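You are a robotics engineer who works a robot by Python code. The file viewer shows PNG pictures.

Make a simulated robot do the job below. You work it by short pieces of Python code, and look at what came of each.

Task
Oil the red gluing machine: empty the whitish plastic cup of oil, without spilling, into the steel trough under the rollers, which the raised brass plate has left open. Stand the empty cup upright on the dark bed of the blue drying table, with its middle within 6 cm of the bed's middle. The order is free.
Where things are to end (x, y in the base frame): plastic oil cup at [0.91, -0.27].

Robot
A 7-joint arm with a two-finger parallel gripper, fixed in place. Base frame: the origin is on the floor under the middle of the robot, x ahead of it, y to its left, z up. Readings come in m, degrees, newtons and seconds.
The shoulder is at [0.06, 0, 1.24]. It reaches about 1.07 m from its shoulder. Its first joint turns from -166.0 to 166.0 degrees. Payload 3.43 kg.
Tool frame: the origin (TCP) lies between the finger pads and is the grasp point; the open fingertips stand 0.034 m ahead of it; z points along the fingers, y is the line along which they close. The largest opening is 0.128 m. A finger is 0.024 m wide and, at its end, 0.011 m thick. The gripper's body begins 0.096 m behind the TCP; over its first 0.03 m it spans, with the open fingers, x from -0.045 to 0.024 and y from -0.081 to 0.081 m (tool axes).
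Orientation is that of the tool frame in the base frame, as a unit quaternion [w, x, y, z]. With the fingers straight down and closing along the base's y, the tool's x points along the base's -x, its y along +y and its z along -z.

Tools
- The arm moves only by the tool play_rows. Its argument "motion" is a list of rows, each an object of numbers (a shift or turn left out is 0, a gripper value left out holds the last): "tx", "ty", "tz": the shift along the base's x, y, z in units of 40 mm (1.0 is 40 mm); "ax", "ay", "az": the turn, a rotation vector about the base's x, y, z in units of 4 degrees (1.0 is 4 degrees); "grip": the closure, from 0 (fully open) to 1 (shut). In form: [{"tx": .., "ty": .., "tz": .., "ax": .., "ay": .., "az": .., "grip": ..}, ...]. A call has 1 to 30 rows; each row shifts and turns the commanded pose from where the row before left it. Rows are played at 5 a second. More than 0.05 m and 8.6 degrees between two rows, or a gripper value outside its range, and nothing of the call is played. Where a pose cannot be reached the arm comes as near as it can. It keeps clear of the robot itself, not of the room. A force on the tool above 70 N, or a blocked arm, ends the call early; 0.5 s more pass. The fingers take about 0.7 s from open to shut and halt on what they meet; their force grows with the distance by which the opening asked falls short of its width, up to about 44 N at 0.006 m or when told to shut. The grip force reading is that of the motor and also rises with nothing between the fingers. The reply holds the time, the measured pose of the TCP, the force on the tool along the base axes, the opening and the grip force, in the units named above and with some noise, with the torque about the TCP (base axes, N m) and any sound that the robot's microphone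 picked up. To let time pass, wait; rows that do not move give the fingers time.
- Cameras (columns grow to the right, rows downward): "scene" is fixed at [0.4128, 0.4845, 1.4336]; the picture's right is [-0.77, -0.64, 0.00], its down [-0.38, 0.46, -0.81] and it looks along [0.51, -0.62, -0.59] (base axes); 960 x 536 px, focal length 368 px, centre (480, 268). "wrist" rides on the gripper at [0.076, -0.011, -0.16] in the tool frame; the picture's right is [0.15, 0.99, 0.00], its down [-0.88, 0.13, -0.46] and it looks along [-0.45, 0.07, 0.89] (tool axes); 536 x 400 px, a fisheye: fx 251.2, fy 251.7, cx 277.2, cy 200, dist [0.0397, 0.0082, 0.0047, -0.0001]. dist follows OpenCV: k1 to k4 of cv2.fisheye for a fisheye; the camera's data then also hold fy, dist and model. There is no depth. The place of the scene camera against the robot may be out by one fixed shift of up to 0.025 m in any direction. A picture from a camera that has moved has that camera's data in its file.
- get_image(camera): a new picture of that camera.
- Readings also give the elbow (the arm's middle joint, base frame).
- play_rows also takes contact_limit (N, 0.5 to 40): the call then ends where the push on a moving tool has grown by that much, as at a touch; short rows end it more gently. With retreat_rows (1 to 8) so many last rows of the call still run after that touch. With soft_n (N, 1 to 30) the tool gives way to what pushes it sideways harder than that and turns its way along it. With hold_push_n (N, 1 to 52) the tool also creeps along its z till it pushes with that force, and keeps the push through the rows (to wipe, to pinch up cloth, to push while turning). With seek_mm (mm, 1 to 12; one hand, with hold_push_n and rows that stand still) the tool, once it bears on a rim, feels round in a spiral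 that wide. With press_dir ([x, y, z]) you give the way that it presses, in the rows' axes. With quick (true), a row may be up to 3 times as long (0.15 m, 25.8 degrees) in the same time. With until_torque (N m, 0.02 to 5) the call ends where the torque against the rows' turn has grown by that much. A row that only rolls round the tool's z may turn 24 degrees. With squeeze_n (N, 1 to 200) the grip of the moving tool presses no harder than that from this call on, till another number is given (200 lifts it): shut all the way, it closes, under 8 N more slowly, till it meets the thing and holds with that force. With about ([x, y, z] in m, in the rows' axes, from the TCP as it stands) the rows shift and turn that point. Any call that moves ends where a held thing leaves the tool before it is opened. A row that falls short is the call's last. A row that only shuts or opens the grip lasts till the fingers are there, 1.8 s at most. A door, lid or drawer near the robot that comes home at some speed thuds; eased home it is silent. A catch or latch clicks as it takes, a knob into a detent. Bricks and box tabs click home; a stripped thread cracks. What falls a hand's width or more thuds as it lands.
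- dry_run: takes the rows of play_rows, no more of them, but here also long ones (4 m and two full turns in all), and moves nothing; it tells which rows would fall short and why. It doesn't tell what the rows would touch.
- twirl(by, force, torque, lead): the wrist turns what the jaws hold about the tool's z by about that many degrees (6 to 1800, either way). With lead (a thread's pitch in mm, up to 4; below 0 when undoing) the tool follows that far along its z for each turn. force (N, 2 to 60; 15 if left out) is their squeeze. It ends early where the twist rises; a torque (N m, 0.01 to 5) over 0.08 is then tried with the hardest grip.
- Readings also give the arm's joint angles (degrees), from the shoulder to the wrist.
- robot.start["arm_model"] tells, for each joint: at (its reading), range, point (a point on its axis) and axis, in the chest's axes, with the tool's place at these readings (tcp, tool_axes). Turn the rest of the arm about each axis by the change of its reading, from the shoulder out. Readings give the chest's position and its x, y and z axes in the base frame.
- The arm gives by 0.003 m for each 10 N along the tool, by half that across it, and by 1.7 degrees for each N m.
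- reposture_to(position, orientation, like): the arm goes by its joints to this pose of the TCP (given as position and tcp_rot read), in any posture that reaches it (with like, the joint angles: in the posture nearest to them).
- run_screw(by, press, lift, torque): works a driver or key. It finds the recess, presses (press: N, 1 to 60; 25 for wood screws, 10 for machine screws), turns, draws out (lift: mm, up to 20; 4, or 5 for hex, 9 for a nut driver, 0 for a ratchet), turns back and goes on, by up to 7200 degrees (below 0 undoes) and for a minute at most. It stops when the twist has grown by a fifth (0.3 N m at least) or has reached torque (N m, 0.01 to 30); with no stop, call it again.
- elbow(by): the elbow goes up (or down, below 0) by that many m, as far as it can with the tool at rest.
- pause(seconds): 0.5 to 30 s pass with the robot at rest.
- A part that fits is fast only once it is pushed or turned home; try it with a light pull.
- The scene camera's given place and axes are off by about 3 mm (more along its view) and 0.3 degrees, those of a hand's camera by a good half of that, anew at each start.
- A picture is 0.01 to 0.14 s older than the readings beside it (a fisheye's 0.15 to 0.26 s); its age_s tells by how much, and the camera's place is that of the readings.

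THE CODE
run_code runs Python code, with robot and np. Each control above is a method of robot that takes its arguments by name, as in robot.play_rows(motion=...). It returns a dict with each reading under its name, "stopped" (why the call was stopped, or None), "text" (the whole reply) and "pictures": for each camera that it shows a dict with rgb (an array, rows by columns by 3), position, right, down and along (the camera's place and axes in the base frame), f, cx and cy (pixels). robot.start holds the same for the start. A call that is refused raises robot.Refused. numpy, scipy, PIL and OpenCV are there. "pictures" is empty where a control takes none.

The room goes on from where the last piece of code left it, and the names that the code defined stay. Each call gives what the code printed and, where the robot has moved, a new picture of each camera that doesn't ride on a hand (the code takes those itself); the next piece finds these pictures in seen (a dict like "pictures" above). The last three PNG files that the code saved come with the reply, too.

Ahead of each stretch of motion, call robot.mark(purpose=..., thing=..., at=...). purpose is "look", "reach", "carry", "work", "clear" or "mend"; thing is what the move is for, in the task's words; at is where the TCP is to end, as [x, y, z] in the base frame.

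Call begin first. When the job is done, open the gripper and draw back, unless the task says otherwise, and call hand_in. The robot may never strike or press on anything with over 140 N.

Request:
begin()

```text
The code runs in /workdir/runs/start0.
t: 0.0
position: [0.5474, -0.1064, 1.1534]
tcp_rot: [0.0, 0.0, 1.0, 0.001]
contact_force: [0.3, -0.5, 0.0]
ft_torque: [-0.05, 0.02, 0.03]
finger_gap: 0.1279
grip_force: 0.0
joint angles: [64.9, 98.8, -73.7, 112.4, 104.7, -101.4, 50.3]
elbow: [0.2778, -0.372, 1.3162]
chest position: [0.0606, 0.0002, 1.2395]
chest axes: [[1.0, 0.0002, 0.0001], [-0.0002, 1.0, 0.0001], [-0.0001, -0.0001, 1.0]]
at 0 s; pictures: scene
```

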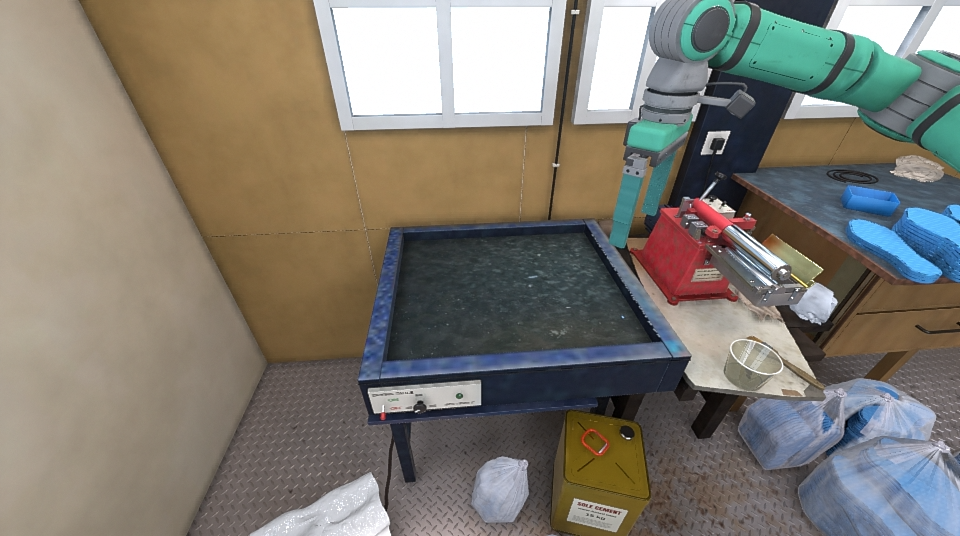

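```python
from PIL import Image
import cv2
s=robot.start
print(s.keys())
print(s['arm_model'])
for k,v in s['pictures'].items():
    print(k,{a:b for a,b in v.items() if a!='rgb'})
sc=s['pictures']['scene']
Image.fromarray(sc['rgb']).crop((600,150,900,420)).resize((1500,1350),Image.LANCZOS).save('a.png')
r=robot.get_image(camera='wrist')
print(r.keys())
w=r['pictures']['wrist']
print({a:b for a,b in w.items() if a!='rgb'})
Image.fromarray(w['rgb']).resize((1340,1000),Image.LANCZOS).save('b.png')
```

```text
dict_keys(['stopped', 'text', 't', 'position', 'tcp_rot', 'contact_force', 'ft_torque', 'finger_gap', 'grip_force', 'joint angles', 'elbow', 'chest position', 'chest axes', 'pictures', 'arm_model'])
{'at': [64.87, 98.84, -73.67, 112.4, 104.66, -101.44, 50.31], 'range': [[-164.0, 164.0], [-84.0, 124.0], [-147.0, 147.0], [2.0, 147.0], [-164.0, 164.0], [-115.0, 115.0], [-172.0, 172.0]], 'point': [[0.0001, 0.0001, 0.1002], [0.0001, 0.0001, 0.0002], [0.0548, -0.1166, 0.0202], [0.2169, -0.3706, 0.0783], [0.3231, -0.3042, 0.1128], [0.4872, -0.1067, 0.1647], [0.4872, -0.1067, 0.0947]], 'axis': [[-0.0001, -0.0001, -1.0], [-0.9054, -0.4246, 0.0001], [0.4196, -0.8946, 0.1538], [-0.3172, 0.0142, 0.9483], [0.6264, 0.7539, 0.1982], [0.7692, -0.6391, 0.0], [-0.0001, -0.0001, -1.0]], 'slides': [False, False, False, False, False, False, False], 'tcp': [0.4872, -0.1067, -0.0863], 'tool_axes': [[-1.0, 0.0005, 0.0001], [0.0005, 1.0, -0.0001], [-0.0001, -0.0001, -1.0]]}
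scene {'position': array([0.4128, 0.4845, 1.4336]), 'right': array([-0.7713, -0.6365,  0.    ]), 'down': array([-0.3765,  0.4562, -0.8063]), 'along': array([ 0.5132, -0.6219, -0.5915]), 'f': 367.5, 'cx': 480.0, 'cy': 268.0, 'age_s': 0.107}
wrist {'position': array([ 0.4712, -0.1178,  1.3127]), 'right': array([-0.1475,  0.9891, -0.0016]), 'down': array([0.8802, 0.132 , 0.4561]), 'along': array([ 0.4513,  0.0659, -0.89  ]), 'f': 251.2, 'cx': 277.2, 'cy': 200.0, 'fy': 251.7, 'dist': array([ 0.0397,  0.0082,  0.0047, -0.0001]), 'model': 'fisheye', 'age_s': 0.192}
dict_keys(['stopped', 'text', 'taken', 'pictures'])
{'position': array([ 0.4712, -0.1178,  1.3127]), 'right': array([-0.1475,  0.9891, -0.0016]), 'down': array([0.8802, 0.132 , 0.4561]), 'along': array([ 0.4513,  0.0659, -0.89  ]), 'f': 251.2, 'cx': 277.2, 'cy': 200.0, 'fy': 251.7, 'dist': array([ 0.0397,  0.0082,  0.0047, -0.0001]), 'model': 'fisheye', 'age_s': 0.192}
at 0 s; pictures: a.png, b.png
```

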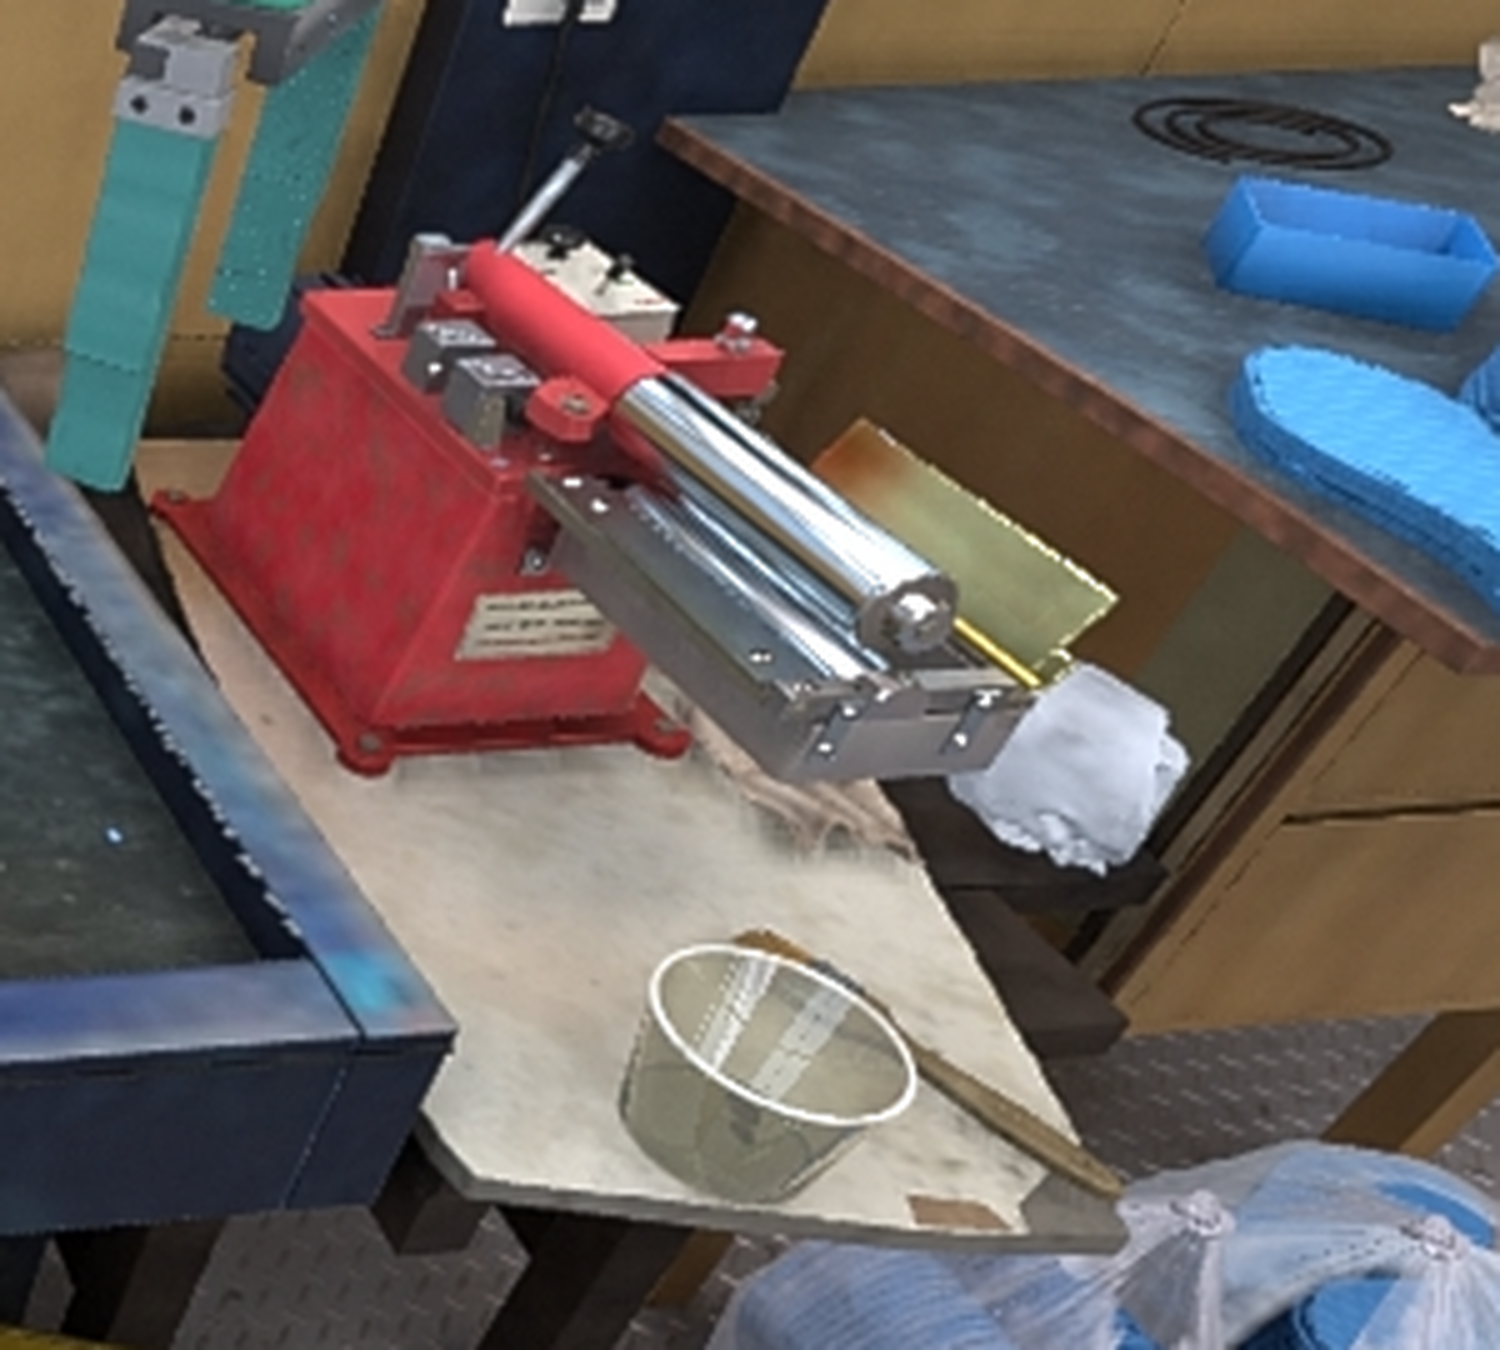

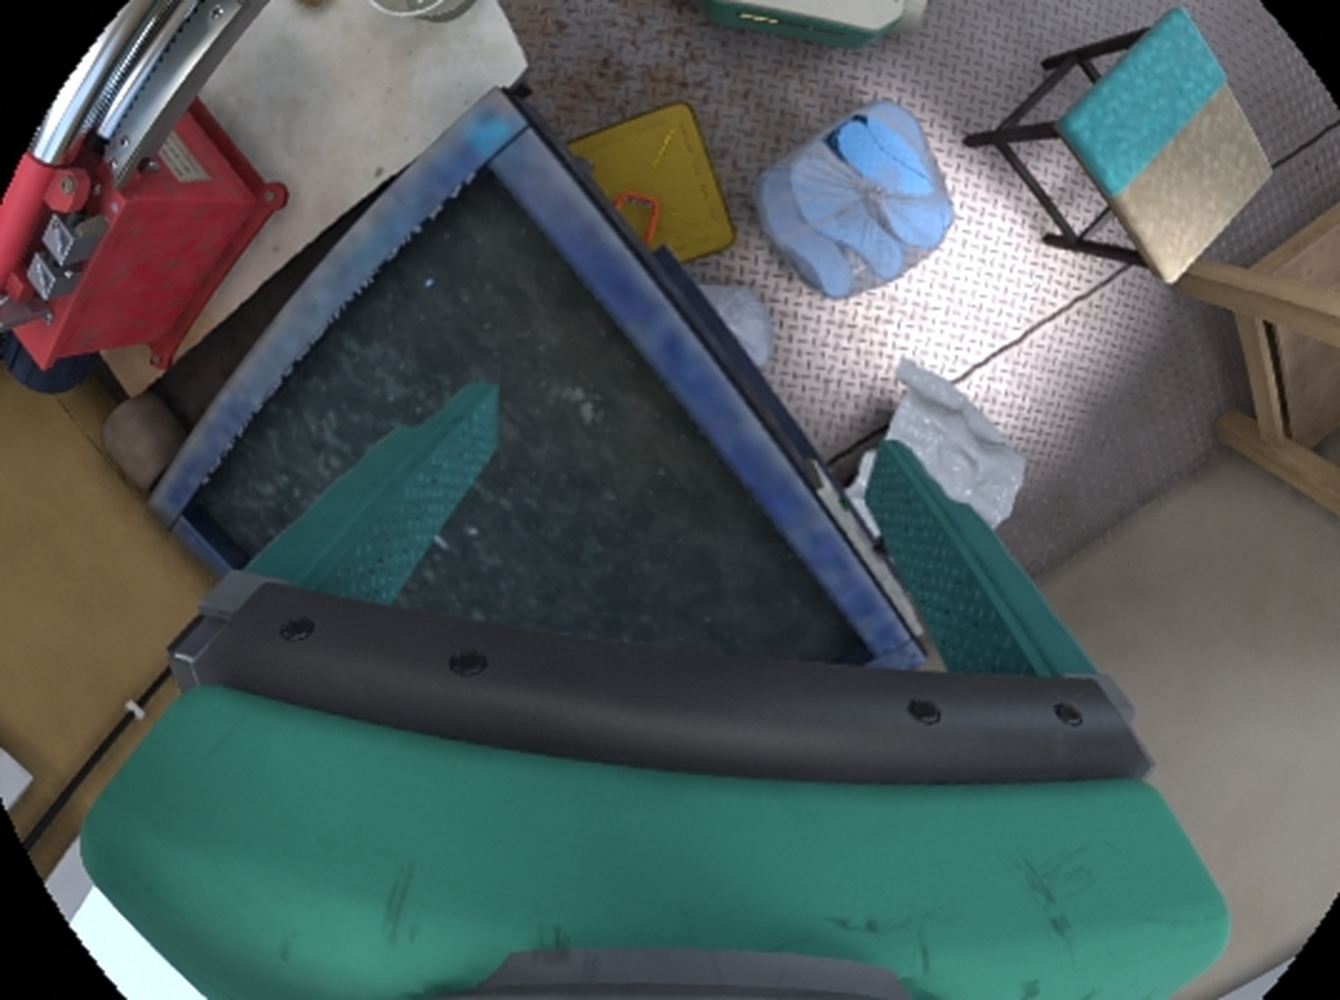

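```python
from scipy.spatial.transform import Rotation as Rot
from scipy.optimize import least_squares
np.set_printoptions(precision=4,suppress=True,linewidth=150)
def basis(c):
    B=np.array([c['right'],c['down'],c['along']],float).T
    U,_,Vt=np.linalg.svd(B); return U@Vt
def ray(c,u,v):
    if c.get('model')=='fisheye':
        x=(u-c['cx'])/c['f']; y=(v-c['cy'])/c['fy']; td=np.hypot(x,y); k=c['dist']; t=td
        for i in range(30):
            t=t-(t*(1+k[0]*t**2+k[1]*t**4+k[2]*t**6+k[3]*t**8)-td)/(1+3*k[0]*t**2+5*k[1]*t**4+7*k[2]*t**6+9*k[3]*t**8)
        d=np.array([np.sin(t)*x/max(td,1e-9),np.sin(t)*y/max(td,1e-9),np.cos(t)])
    else:
        d=np.array([(u-c['cx'])/c['f'],(v-c['cy'])/c['f'],1.])
    d=basis(c)@d
    return np.array(c['position'],float),d/np.linalg.norm(d)
def proj(c,P):
    P=np.atleast_2d(np.array(P,float)); q=(P-np.array(c['position']))@basis(c)
    if c.get('model')=='fisheye':
        r=np.hypot(q[:,0],q[:,1]); t=np.arctan2(r,q[:,2]); k=c['dist']
        td=t*(1+k[0]*t**2+k[1]*t**4+k[2]*t**6+k[3]*t**8)
        return np.c_[c['cx']+c['f']*td*q[:,0]/r, c['cy']+c['fy']*td*q[:,1]/r]
    return np.c_[c['cx']+c['f']*q[:,0]/q[:,2], c['cy']+c['f']*q[:,1]/q[:,2]]
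def tri(*obs):
    A=np.zeros((3,3)); b=np.zeros(3); rs=[]
    for c,u,v in obs:
        o,d=ray(c,u,v); M=np.eye(3)-np.outer(d,d); A+=M; b+=M@o; rs.append((o,M))
    P=np.linalg.solve(A,b)
    return P,[round(float(np.linalg.norm(M@(P-o))),4) for o,M in rs]
def onz(c,u,v,z):
    o,d=ray(c,u,v); return o+d*(z-o[2])/d[2]
def crop(c,box,k,name,pts=None,grid=None):
    from PIL import ImageDraw
    im=Image.fromarray(np.clip(c['rgb'],0,255).astype(np.uint8)).crop(box).resize((int((box[2]-box[0])*k),int((box[3]-box[1])*k)),Image.BICUBIC)
    d=ImageDraw.Draw(im)
    if grid:
        for x in range(-(-box[0]//grid)*grid,box[2],grid):
            X=(x+.5-box[0])*k; d.line([X,0,X,10],fill='yellow'); d.text((X+2,10),str(x),fill='yellow')
            for y in range(-(-box[1]//grid)*grid,box[3],grid):
                Y=(y+.5-box[1])*k; d.ellipse([X-1,Y-1,X+1,Y+1],fill='yellow')
        for y in range(-(-box[1]//grid)*grid,box[3],grid):
            Y=(y+.5-box[1])*k; d.line([0,Y,10,Y],fill='yellow'); d.text((12,Y),str(y),fill='yellow')
    if pts is not None:
        for u,v in pts:
            X=(u+.5-box[0])*k;Y=(v+.5-box[1])*k; d.ellipse([X-2,Y-2,X+2,Y+2],fill='magenta')
    im.save(name)
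def avg(cam,n=6):
    ps=[robot.get_image(camera=cam)['pictures'][cam] for i in range(n)]
    c=dict(ps[-1]); c['rgb']=np.mean([p['rgb'].astype(float) for p in ps],0); return c
sc0=avg('scene'); w0=avg('wrist')
crop(sc0,(590,120,710,260),9,'a.png',grid=10,pts=proj(sc0,[[0.5474+dx,-0.1064+dy,1.1534-0.034] for dx in(-.012,.012) for dy in (-.075,-.064,.064,.075)]))
crop(sc0,(660,170,850,330),8,'b.png',grid=10)
crop(w0,(0,0,230,170),6,'c.png',grid=10)
```

```text
at 0 s; pictures: a.png, b.png, c.png
```

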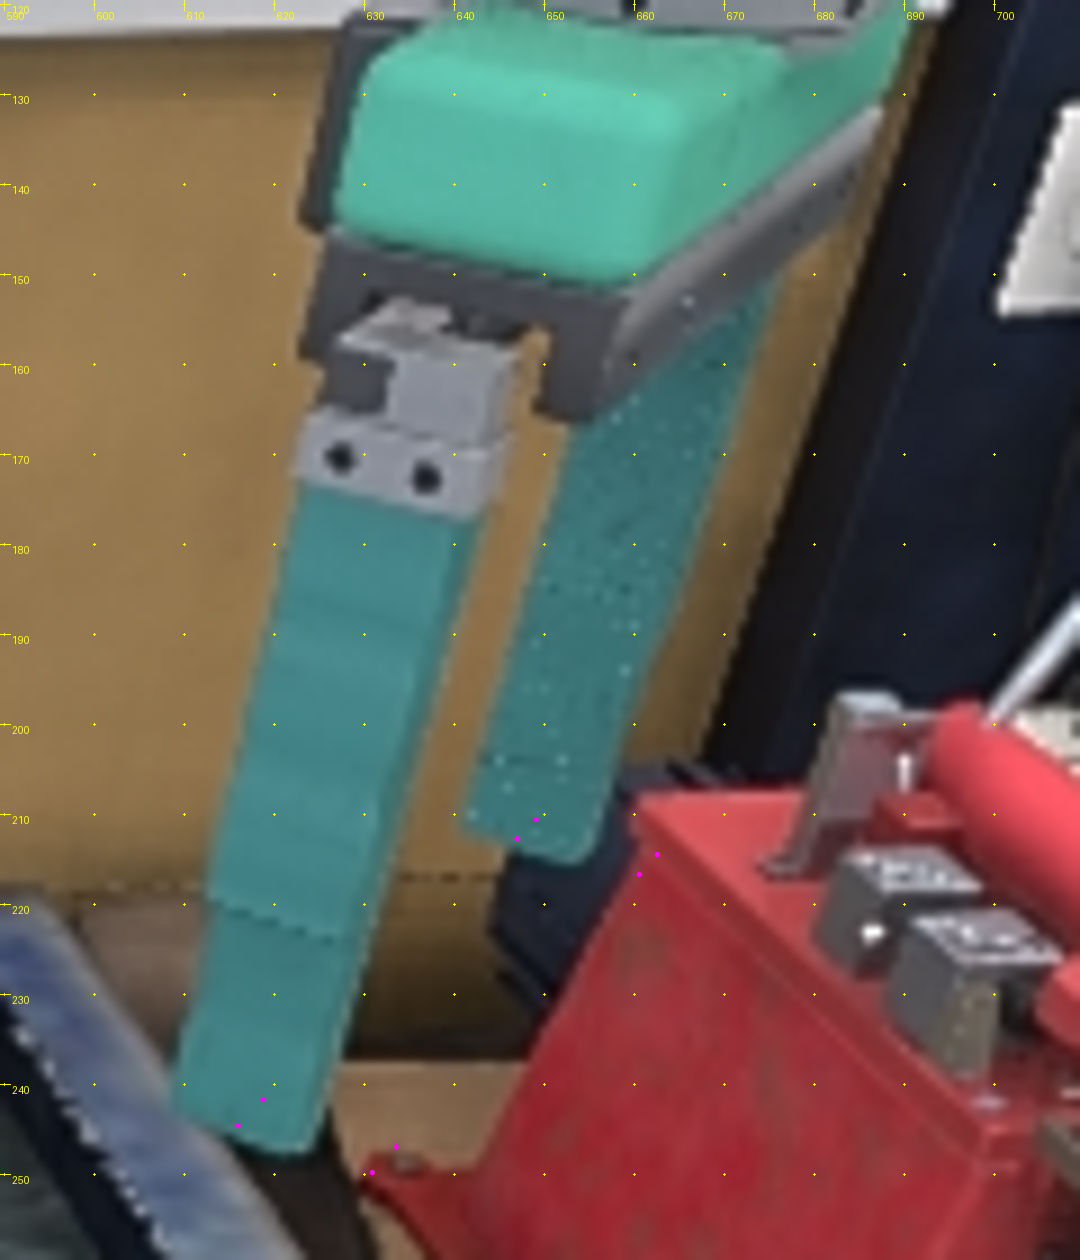

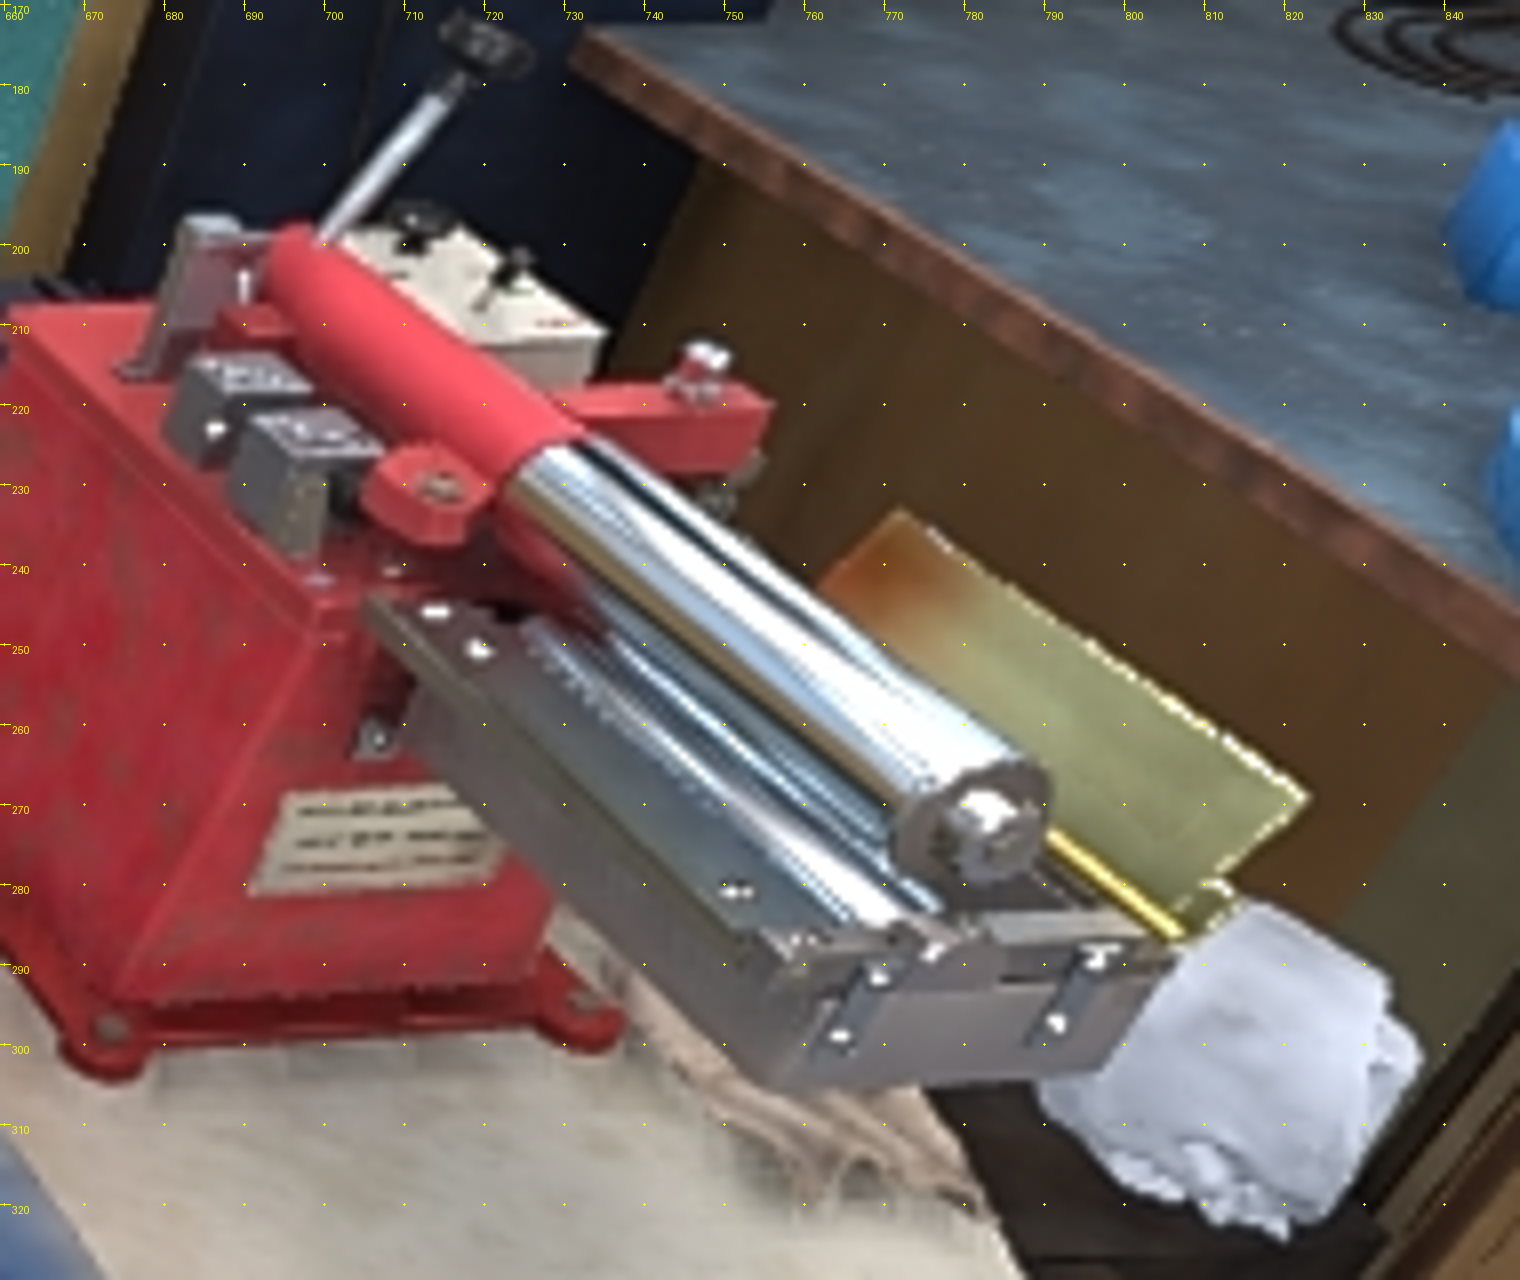

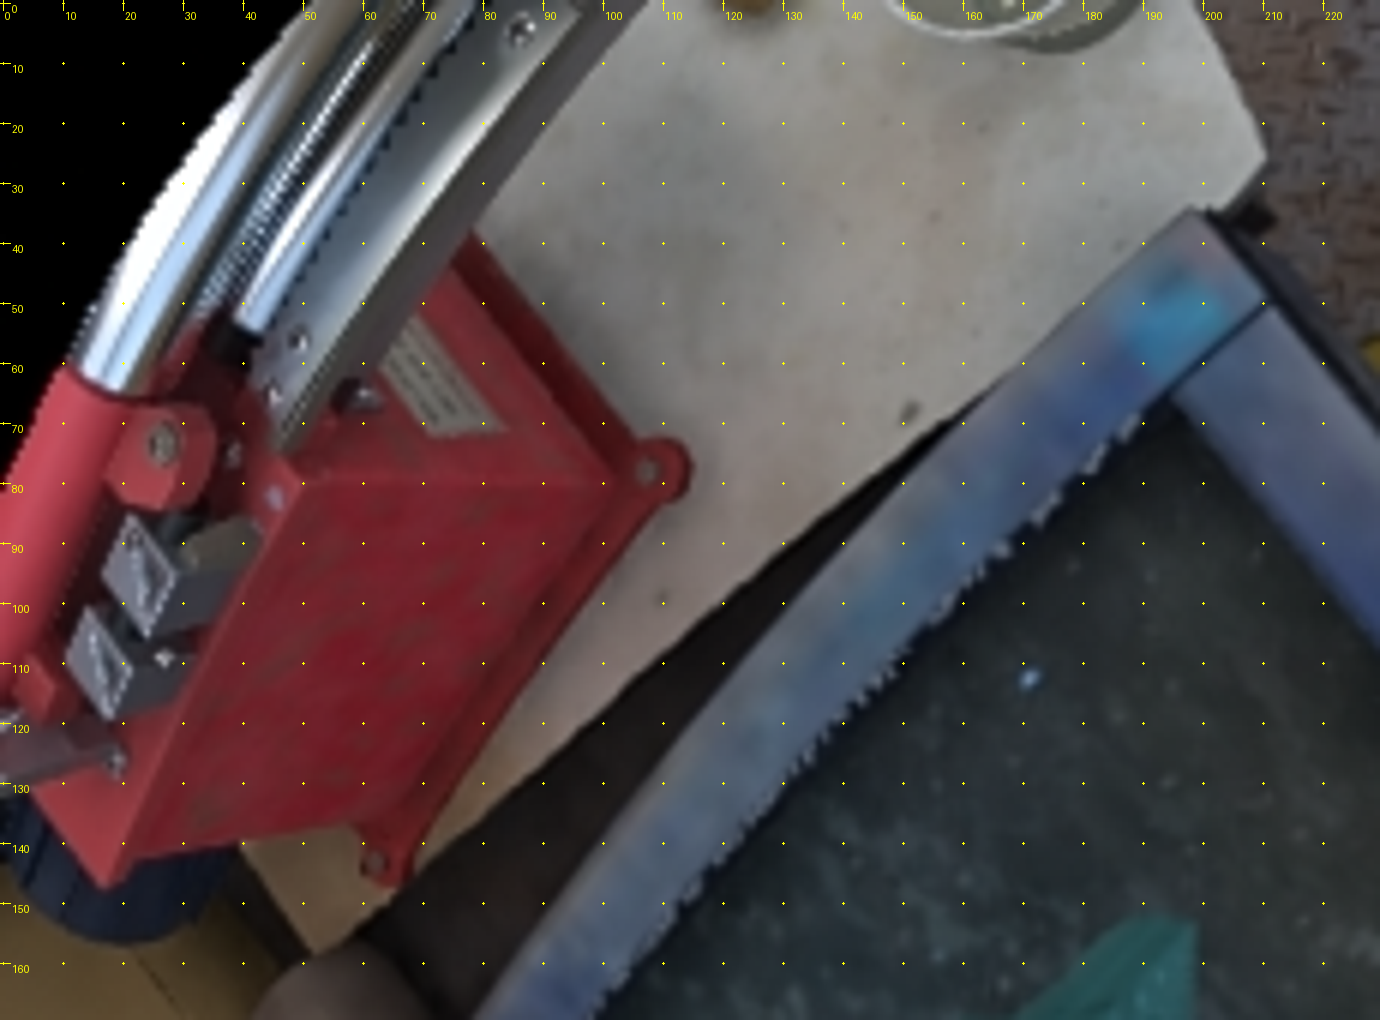

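```python
T0=np.array([0.5474,-0.1064,1.1534-0.034])
known=[(T0+[.012,.075,0],(608.3,243)),(T0+[-.012,.075,0],(623,248)),(T0+[.012,-.064,0],(640,211.5)),(T0+[-.012,-.064,0],(654,215.7))]
shared={'boltFL':((673.5,298),(107.3,77.8)),'boltBL':((634.8,248.7),(61.8,143.2)),'redBL':((660,208.3),(17.3,147)),'lug':((714.5,230.5),(26.5,73.3)),
's1':((713.8,245.8),(45.3,65)),'s2':((719.2,250.5),(49.3,56.3)),'s3':((751.5,280.8),(86.3,4.3)),'speck':((622.3,316.3),(171,112.5)),'bc':((690.7,355.4),(198.5,34)),
'tc':((693.3,385),(210.5,25.5)),'bnl':((359.5,379),(370,262)),'bfr':((594,219.5),(59.3,199)),'spot':((652.7,293.3),(109.7,99))}
def shifted(c,d):
    c=dict(c); c['position']=np.array(c['position'])+d; return c
def res(d):
    c=shifted(sc0,d); r=[]
    for P,uv in known: r+=list(proj(c,P)[0]-uv)
    for a,b in shared.values():
        P,_=tri((c,*a),(w0,*b)); r+=list(proj(c,P)[0]-a)+list(proj(w0,P)[0]-b)
    return np.r_[r,d/0.015]
o=least_squares(res,np.zeros(3)); print(o.x,o.fun.round(1))
dS=o.x; S=shifted(sc0,dS)
for k,(a,b) in shared.items(): print(k,*tri((S,*a),(w0,*b)))
crop(sc0,(700,320,840,410),10,'a.png',grid=10)
crop(sc0,(340,200,710,430),4,'b.png',grid=20)
```

```text
[-0.0093 -0.0099 -0.0038] [-0.1  0.1  0.   0.4  0.5 -0.3 -0.1 -0.4 -0.2 -0.1 -0.  -0.2 -0.5 -0.3  0.  -0.6 -0.2 -0.1  0.  -0.3 -0.2 -0.  -0.1 -0.2 -0.4 -0.  -0.1 -0.5 -0.3
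 -0.  -0.1 -0.3  0.2 -0.   0.1  0.2 -0.2 -0.1  0.  -0.2  0.1  0.   0.   0.1  0.7  0.2  0.1  0.6  0.8  1.2 -0.1  1.  -0.  -0.1  0.  -0.1 -0.3 -0.1
 -0.  -0.3 -0.6 -0.7 -0.3]
boltFL [ 0.4925 -0.5892  0.6695] [0.0007, 0.0007]
boltBL [ 0.6954 -0.7988  0.6653] [0.0021, 0.0021]
redBL [ 0.6483 -0.777   0.8581] [0.0007, 0.0007]
lug [ 0.466  -0.6459  0.8987] [0.0005, 0.0005]
s1 [ 0.4515 -0.6204  0.8658] [0.001, 0.001]
s2 [ 0.434  -0.6103  0.8624] [0.0007, 0.0007]
s3 [ 0.3397 -0.5043  0.8665] [0.0004, 0.0004]
speck [ 0.5773 -0.3742  0.6975] [0.0005, 0.0005]
bc [ 0.3867 -0.3058  0.734 ] [0.0003, 0.0003]
tc [ 0.3521 -0.3043  0.6495] [0.0014, 0.0014]
bnl [0.9399 0.2472 0.738 ] [0.0032, 0.0032]
bfr [ 0.8719 -0.7979  0.7282] [0.0003, 0.0003]
spot [ 0.5542 -0.5933  0.6531] [0.0008, 0.0008]
at 0 s; pictures: a.png, b.png
```

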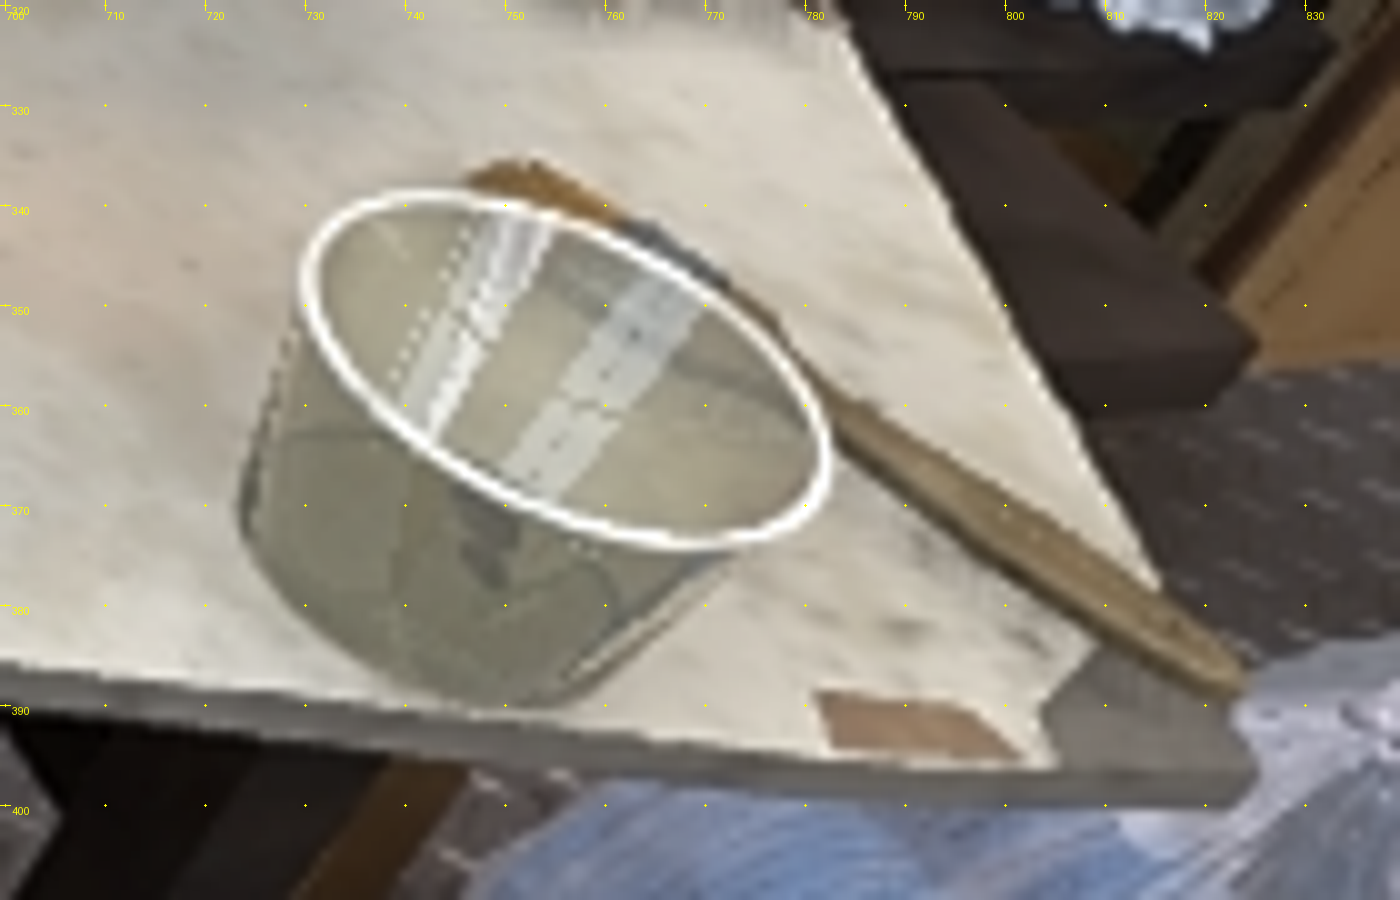

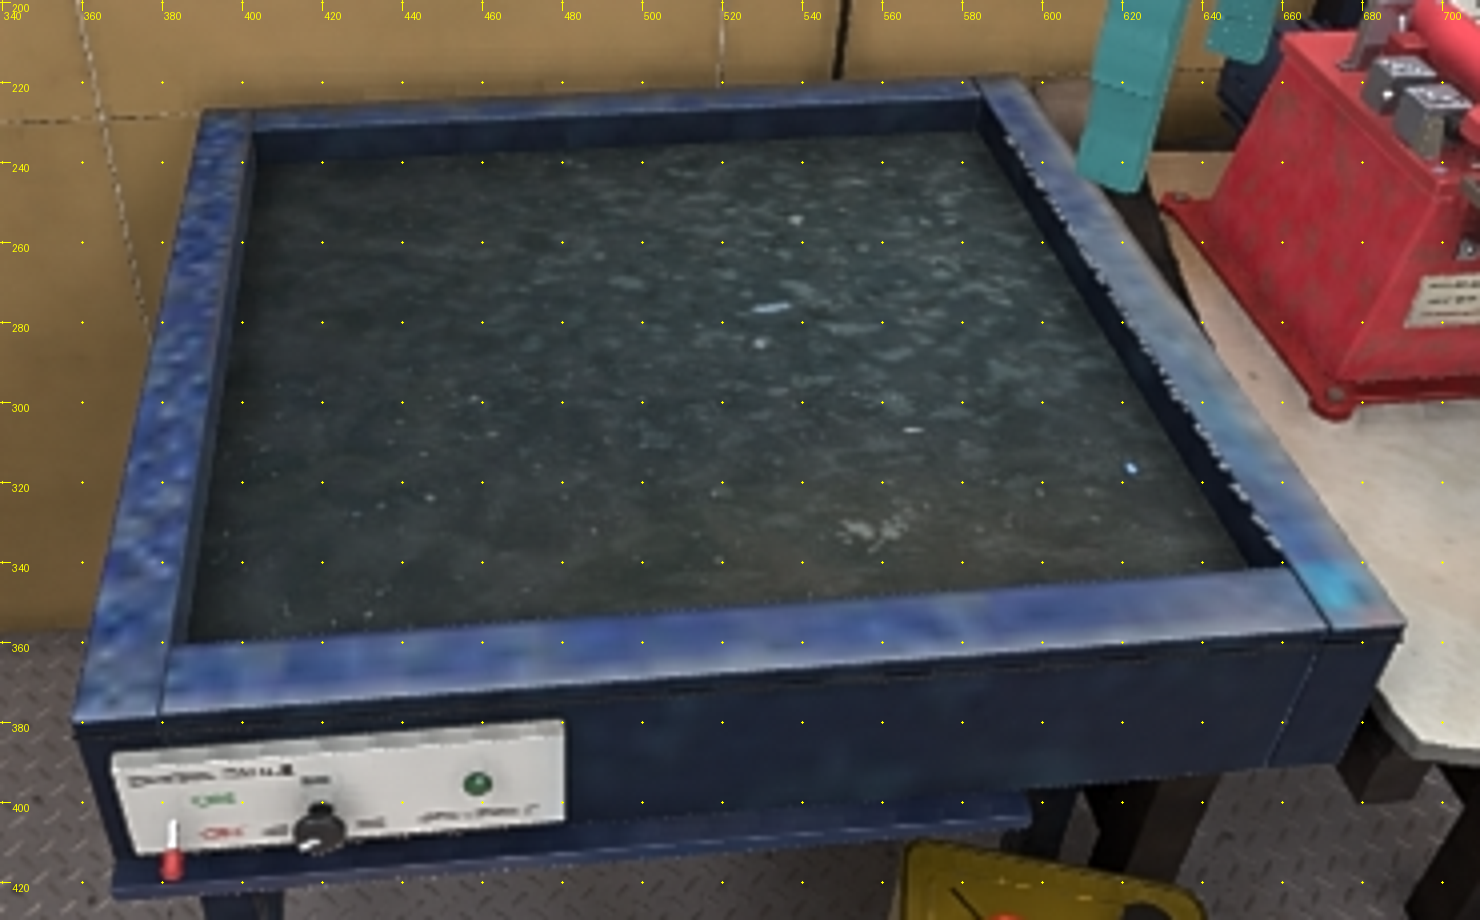

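```python
def circ(c,r,n=360):
    a=np.linspace(0,2*np.pi,n,endpoint=False); return np.c_[c[0]+r*np.cos(a),c[1]+r*np.sin(a),np.full(n,c[2])]
def cdist(cam,C,pts):
    uv=proj(cam,C); return [np.min(np.linalg.norm(uv-p,axis=1)) for p in np.array(pts)]
rimS=[(730.2,347),(734,340.7),(742,339),(755,341.3),(770,348.5),(778.5,356.5),(782,365),(778,372),(768,373.7),(755,370.7),(742,363.7),(733,355)]
rimW=[(148.3,0),(153,3.7),(160,5.3),(168,4),(175,0.3)]
o=least_squares(lambda p:cdist(S,circ(p[:3],p[3],2000),rimS)+cdist(w0,circ(p[:3],p[3],2000),rimW),[.28,-.39,.72,.055],diff_step=1e-3); print(o.x,o.fun.round(2))
rim=o.x
baseS=[(723.5,372),(727,378.5),(735,385.5),(743,389.3),(750,390.5),(756,389.7)]
baseW=[(168,6.7),(175,8.3),(183,6.3),(189,1)]
o=least_squares(lambda p:cdist(S,circ(p[:3],p[3],2000),baseS)+cdist(w0,circ(p[:3],p[3],2000),baseW)+list((p[:2]-rim[:2])*1000),[rim[0],rim[1],.65,.045],diff_step=1e-3); print(o.x,o.fun.round(2))
for n,uv in dict(nl=(357.7,379.5),nr=(690.7,355.4),fr=(594,219.3),fl=(390,227)).items(): print(n,onz(S,*uv,.733))
for n,uv in dict(a=(705,244),b=(759,290),c=(806,287),d=(791,274),e=(783,284),f=(797,283.5)).items(): print(n,onz(S,*uv,.862))
for n,uv in dict(b1=(748,337),b2=(823,388),t1=(825,397),t2=(780,320)).items(): print(n,onz(S,*uv,.655))
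for z in(.88,.9,.91,.92,.93): print(z,onz(S,823,269,z),onz(S,772,233,z),onz(S,781,272,z))
```

```text
[ 0.2668 -0.402   0.7363  0.0534] [0.08 0.11 0.08 0.21 0.1  0.1  0.02 0.1  0.02 0.13 0.21 0.08 0.18 0.19 0.2  0.12 0.03]
[ 0.2667 -0.402   0.6573  0.042 ] [ 0.39  0.21  0.12  0.27  0.06  0.15  0.17  0.05  0.2   0.02 -0.04 -0.01]
nl [0.9499 0.2482 0.733 ]
nr [ 0.387  -0.3068  0.733 ]
fr [ 0.8691 -0.7904  0.733 ]
fl [ 1.4373 -0.2436  0.733 ]
a [ 0.4726 -0.6228  0.862 ]
b [ 0.3192 -0.482   0.862 ]
c [ 0.2327 -0.5683  0.862 ]
d [ 0.2667 -0.6082  0.862 ]
e [ 0.2774 -0.5465  0.862 ]
f [ 0.251  -0.5709  0.862 ]
b1 [ 0.2784 -0.5688  0.655 ]
b2 [ 0.1047 -0.4926  0.655 ]
t1 [ 0.0995 -0.4639  0.655 ]
t2 [ 0.2171 -0.708   0.655 ]
0.88 [ 0.2111 -0.6504  0.88  ] [ 0.3353 -0.7764  0.88  ] [ 0.2911 -0.568   0.88  ]
0.9 [ 0.2181 -0.6095  0.9   ] [ 0.3378 -0.7309  0.9   ] [ 0.2952 -0.5301  0.9   ]
0.91 [ 0.2216 -0.589   0.91  ] [ 0.3391 -0.7081  0.91  ] [ 0.2973 -0.5111  0.91  ]
0.92 [ 0.2251 -0.5685  0.92  ] [ 0.3403 -0.6854  0.92  ] [ 0.2993 -0.4921  0.92  ]
0.93 [ 0.2286 -0.5481  0.93  ] [ 0.3415 -0.6626  0.93  ] [ 0.3014 -0.4732  0.93  ]
at 0 s; pictures: none, as the robot has not moved
```

```python
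A=np.array([1,-1,0])/2**.5; V=np.array([-1,-1,0])/2**.5; UP=np.array([0,0,1.]); O=np.array([.319,-.482,0])
def M(a,v,z): return O+a*A+v*V+z*UP
def toM(P): P=np.array(P)-O; return np.array([P@A,P@V,P[2]])
def Rtool(h,phi):
    h=np.radians(h);phi=np.radians(phi); f=np.array([np.cos(h),np.sin(h),0])
    z=f*np.cos(phi)-UP*np.sin(phi); x=f*np.sin(phi)+UP*np.cos(phi)
    return Rot.from_matrix(np.c_[x,np.cross(z,x),z])
def q2R(q): return Rot.from_quat([q[1],q[2],q[3],q[0]])
def row(p0,R0,p1,R1,g=None):
    t=(np.array(p1)-p0)/.04; a=np.degrees((R1*R0.inv()).as_rotvec())/4
    r=dict(tx=t[0],ty=t[1],tz=t[2],ax=a[0],ay=a[1],az=a[2]); r={k:float(v) for k,v in r.items()}
    if g is not None: r['grip']=float(g)
    return r
def rows(ps): return [row(*ps[i][:2],*ps[i+1]) for i in range(len(ps)-1)]
am=s['arm_model']; CH=np.array(s['chest position'])
def fk(q):
    R=np.eye(3); t=np.zeros(3); pts=[]
    for i in range(7):
        p=np.array(am['point'][i]); ax=np.array(am['axis'][i]); pts.append(R@p+t+CH)
        Ri=Rot.from_rotvec(ax/np.linalg.norm(ax)*np.radians(q[i]-am['at'][i])).as_matrix()
        t=t+R@(p-Ri@p); R=R@Ri
    return R@np.array(am['tcp'])+t+CH, Rot.from_matrix(R@np.array(am['tool_axes']).T), np.array(pts)
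rg=np.array(am['range'])
def ik(p,R,q0):
    def f(q):
        P,Q,_=fk(q); return np.r_[(P-p)*1000,np.degrees((Q*R.inv()).as_rotvec())*5,(q-q0)*.02, 1.0*((q-rg.mean(1))/(np.ptp(rg,axis=1)/2))**8]
    o=least_squares(f,np.clip(q0,rg[:,0]+.1,rg[:,1]-.1),bounds=(rg[:,0],rg[:,1])); return o.x,np.linalg.norm(o.fun[:6])
p0=np.array(s['position']); R0=q2R(s['tcp_rot'])
cup=np.array([.267,-.402,.705])
for h in (-50,-65):
    Rg=Rtool(h,20); lipoff=.055*A+.031*UP
    ps=[(p0,R0),(np.array([.4,-.3,1.1]),Rtool(-120,70)),(np.array([.25,-.43,1.0]),Rtool(-60,45)),(cup-Rg.apply([0,0,.07])+[0,0,.06],Rg),(cup,Rg),(M(-.11,0,.95),Rg)]
    for t,z in((0,1.03),(30,1.0),(60,.96),(85,.935),(105,.93),(115,.93)):
        Rt=Rot.from_rotvec(-V*np.radians(t)); ps.append((M(.06,.093,z)-Rt.apply(lipoff),Rt*Rg))
    ps+=[ps[8],ps[6],(np.array([.6,-.4,.95]),Rtool(-40,20)),(np.array([.91,-.27,.74]),Rtool(-20,20))]
    print(robot.dry_run(motion=rows(ps))['text'])
    q=np.array(am['at'])
    for p,R in ps:
        q,e=ik(p,R,q); print(p.round(3),q.round(0),round(e,1),fk(q)[2][3].round(2),fk(q)[2][5].round(2))
```

```text
would fall short: row 2, 3, 4, 5, 6, 11 (row 2: joint 4 at its end (1 is at the shoulder); short by 0.074 m and 21.0 degrees; another posture of the arm reaches the last pose)
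[ 0.547 -0.106  1.153] [ 66. 102. -76. 112. 107. -98.  49.] 0.0 [ 0.27 -0.37  1.34] [ 0.55 -0.11  1.4 ]
[ 0.4 -0.3  1.1] [  89.  107.  -86.  125.   98. -102.  -25.] 0.0 [ 0.11 -0.41  1.37] [ 0.44 -0.23  1.34]
[ 0.25 -0.43  1.  ] [ 130.  105. -110.  147.   33.  -64.  -83.] 12.0 [-0.18 -0.35  1.34] [ 0.17 -0.29  1.18]
[ 0.225 -0.352  0.789] [ 164.   62. -147.  134.  -41.  -40.  -97.] 21.0 [-0.29 -0.12  1.01] [ 0.08 -0.19  0.89]
[ 0.267 -0.402  0.705] [ 153.   55. -147.  116.  -54.  -42.  -81.] 0.0 [-0.23 -0.17  0.96] [ 0.12 -0.22  0.79]
[ 0.241 -0.404  0.95 ] [ 148.   80. -132.  147.  -27.  -55.  -87.] 9.0 [-0.28 -0.25  1.14] [ 0.09 -0.23  1.03]
[ 0.257 -0.551  0.999] [ 139.   92. -118.  133.  -11.  -43.  -80.] 0.0 [-0.25 -0.31  1.24] [ 0.11 -0.37  1.08]
[ 0.251 -0.546  1.001] [ 129.  114. -114.  129.   46.  -37. -103.] 0.0 [-0.17 -0.34  1.4 ] [ 0.15 -0.42  1.19]
[ 0.257 -0.552  0.992] [ 119.  107. -104.  110.   91.  -66. -142.] 0.0 [-0.11 -0.39  1.36] [ 0.24 -0.51  1.24]
[ 0.27  -0.565  0.987] [ 104.  102. -106.   86.  105.  -91. -155.] 0.0 [-0.   -0.42  1.32] [ 0.33 -0.6   1.23]
[ 0.285 -0.579  0.991] [  88.   99. -115.   61.  114. -108. -168.] 0.0 [ 0.11 -0.43  1.29] [ 0.4  -0.67  1.2 ]
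[ 0.292 -0.587  0.993] [  82.   98. -122.   51.  117. -115. -172.] 16.5 [ 0.16 -0.42  1.28] [ 0.43 -0.68  1.17]
[ 0.257 -0.552  0.992] [ 121.   97.  -96.  110.   85.  -76. -142.] 0.0 [-0.13 -0.39  1.29] [ 0.24 -0.51  1.24]
[ 0.257 -0.551  0.999] [ 151.   57.  -99.  133.   20.  -47. -139.] 0.0 [-0.24 -0.21  1.  ] [ 0.11 -0.37  1.08]
[ 0.6  -0.4   0.95] [  99.   44.  -91.  120.   -8.  -66. -125.] 0.0 [ 0.05 -0.3   0.92] [ 0.42 -0.25  1.04]
[ 0.91 -0.27  0.74] [ 45.  49. -77.  51. -28. -26. -94.] 0.0 [ 0.32 -0.21  0.96] [ 0.69 -0.19  0.83]
would fall short: row 2, 3, 4, 5, 6 (row 2: joint 4 at its end (1 is at the shoulder); short by 0.074 m and 21.0 degrees; another posture of the arm reaches the last pose)
[ 0.547 -0.106  1.153] [ 66. 102. -76. 112. 107. -98.  49.] 0.0 [ 0.27 -0.37  1.34] [ 0.55 -0.11  1.4 ]
[ 0.4 -0.3  1.1] [  89.  107.  -86.  125.   98. -102.  -25.] 0.0 [ 0.11 -0.41  1.37] [ 0.44 -0.23  1.34]
[ 0.25 -0.43  1.  ] [ 130.  105. -110.  147.   33.  -64.  -83.] 12.0 [-0.18 -0.35  1.34] [ 0.17 -0.29  1.18]
[ 0.239 -0.342  0.789] [ 148.   57. -147.  136.  -40.  -75.  -91.] 34.4 [-0.22 -0.2   0.97] [ 0.16 -0.16  0.9 ]
[ 0.267 -0.402  0.705] [ 150.   49. -147.  117.  -50.  -61.  -83.] 2.3 [-0.19 -0.17  0.93] [ 0.17 -0.19  0.79]
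[ 0.241 -0.404  0.95 ] [ 146.   65. -131.  147.  -27.  -76.  -97.] 22.0 [-0.24 -0.24  1.03] [ 0.15 -0.2   1.01]
[ 0.257 -0.551  0.999] [ 138.   77. -110.  136.   -3.  -66.  -95.] 0.0 [-0.23 -0.31  1.13] [ 0.16 -0.34  1.08]
[ 0.251 -0.546  1.001] [ 129.   93. -100.  132.   42.  -74. -108.] 0.0 [-0.18 -0.36  1.25] [ 0.2  -0.38  1.19]
[ 0.257 -0.552  0.992] [ 116.   97.  -97.  113.   74.  -88. -128.] 0.0 [-0.09 -0.41  1.28] [ 0.29 -0.47  1.23]
[ 0.27  -0.565  0.987] [ 101.   99. -104.   90.   92. -100. -144.] 0.0 [ 0.02 -0.43  1.3 ] [ 0.37 -0.55  1.22]
[ 0.285 -0.579  0.991] [  86.  101. -119.   66.  106. -109. -160.] 0.0 [ 0.13 -0.43  1.31] [ 0.44 -0.62  1.18]
[ 0.292 -0.587  0.993] [  76.  100. -131.   52.  112. -114. -172.] 0.0 [ 0.19 -0.41  1.29] [ 0.47 -0.65  1.16]
[ 0.257 -0.552  0.992] [ 115.  102. -101.  113.   77.  -82. -126.] 0.0 [-0.08 -0.4   1.32] [ 0.29 -0.47  1.23]
[ 0.257 -0.551  0.999] [ 141.   69. -106.  136.   -2.  -66. -105.] 0.0 [-0.23 -0.28  1.07] [ 0.16 -0.34  1.08]
[ 0.6  -0.4   0.95] [  97.   61. -102.  120.   -7.  -68. -104.] 0.0 [ 0.05 -0.38  1.02] [ 0.42 -0.25  1.04]
[ 0.91 -0.27  0.74] [ 45.  55. -92.  51. -26. -30. -79.] 0.0 [ 0.34 -0.23  0.99] [ 0.69 -0.19  0.83]
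at 0 s; pictures: scene
```

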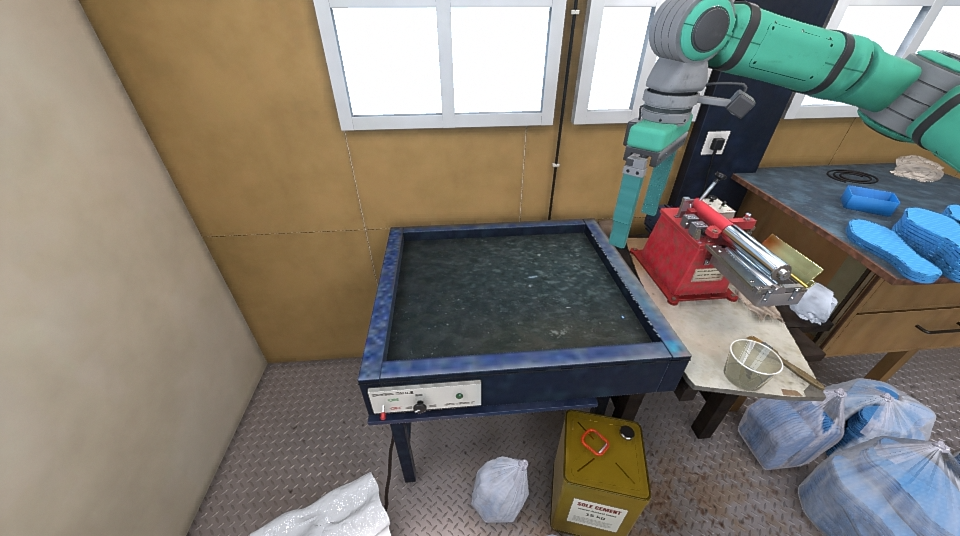

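```python
import time
def dry(ps):
    return robot.dry_run(motion=rows(ps))['text']
t0=time.time()
print(robot.dry_run(motion=[dict(tx=.1)]))
for phi in (20,35,50):
  for h in (-135,-110,-90,-70,-50,-30,-10):
    Rg=Rtool(h,phi)
    ps=[(p0,R0),(np.array([.42,-.35,1.08]),Rtool((h-180)/2,75)),(np.array([.27,-.43,.97]),Rtool(h,60)),(cup-Rg.apply([0,0,.04])+[0,0,.07],Rg),(cup,Rg),(M(-.11,0.0,.8),Rg),(M(-.1,0.03,.88),Rg),(M(-.09,0.06,.96),Rg),(M(0,0.09,1.0),Rg)]
    print(phi,h,dry(ps))
print(time.time()-t0)
```

```text
{'stopped': None, 'text': 'every row is in reach', 'every row is in reach': '', 'pictures': {}}
20 -135 every row is in reach
20 -110 would fall short: row 3, 4, 5, 6 (row 3: joint 3, 6 at its end (1 is at the shoulder); short by 0.005 m and 1.0 degrees; another posture of the arm reaches the last pose)
20 -90 would fall short: row 3, 4, 5, 6 (row 3: joint 3, 6 at its end (1 is at the shoulder); short by 0.035 m and 8.0 degrees; another posture of the arm reaches the last pose)
20 -70 would fall short: row 3, 4 (row 3: joint 3 at its end (1 is at the shoulder); short by 0.009 m and 2.0 degrees; another posture of the arm reaches the last pose)
20 -50 every row is in reach
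20 -30 every row is in reach
20 -10 every row is in reach
35 -135 every row is in reach
35 -110 every row is in reach
35 -90 every row is in reach
35 -70 would fall short: row 7 (row 7: joint 4 at its end (1 is at the shoulder); short by 0.022 m and 0.0 degrees; another posture of the arm reaches the last pose)
35 -50 every row is in reach
35 -30 every row is in reach
35 -10 every row is in reach
50 -135 every row is in reach
50 -110 every row is in reach
50 -90 every row is in reach
50 -70 every row is in reach
50 -50 every row is in reach
50 -30 every row is in reach
50 -10 would fall short: row 7 (row 7: the arm would meet the robot's body; short by 0.039 m and 0.0 degrees; another posture of the arm reaches the last pose)
7.352960586547852
at 0 s; pictures: scene
```

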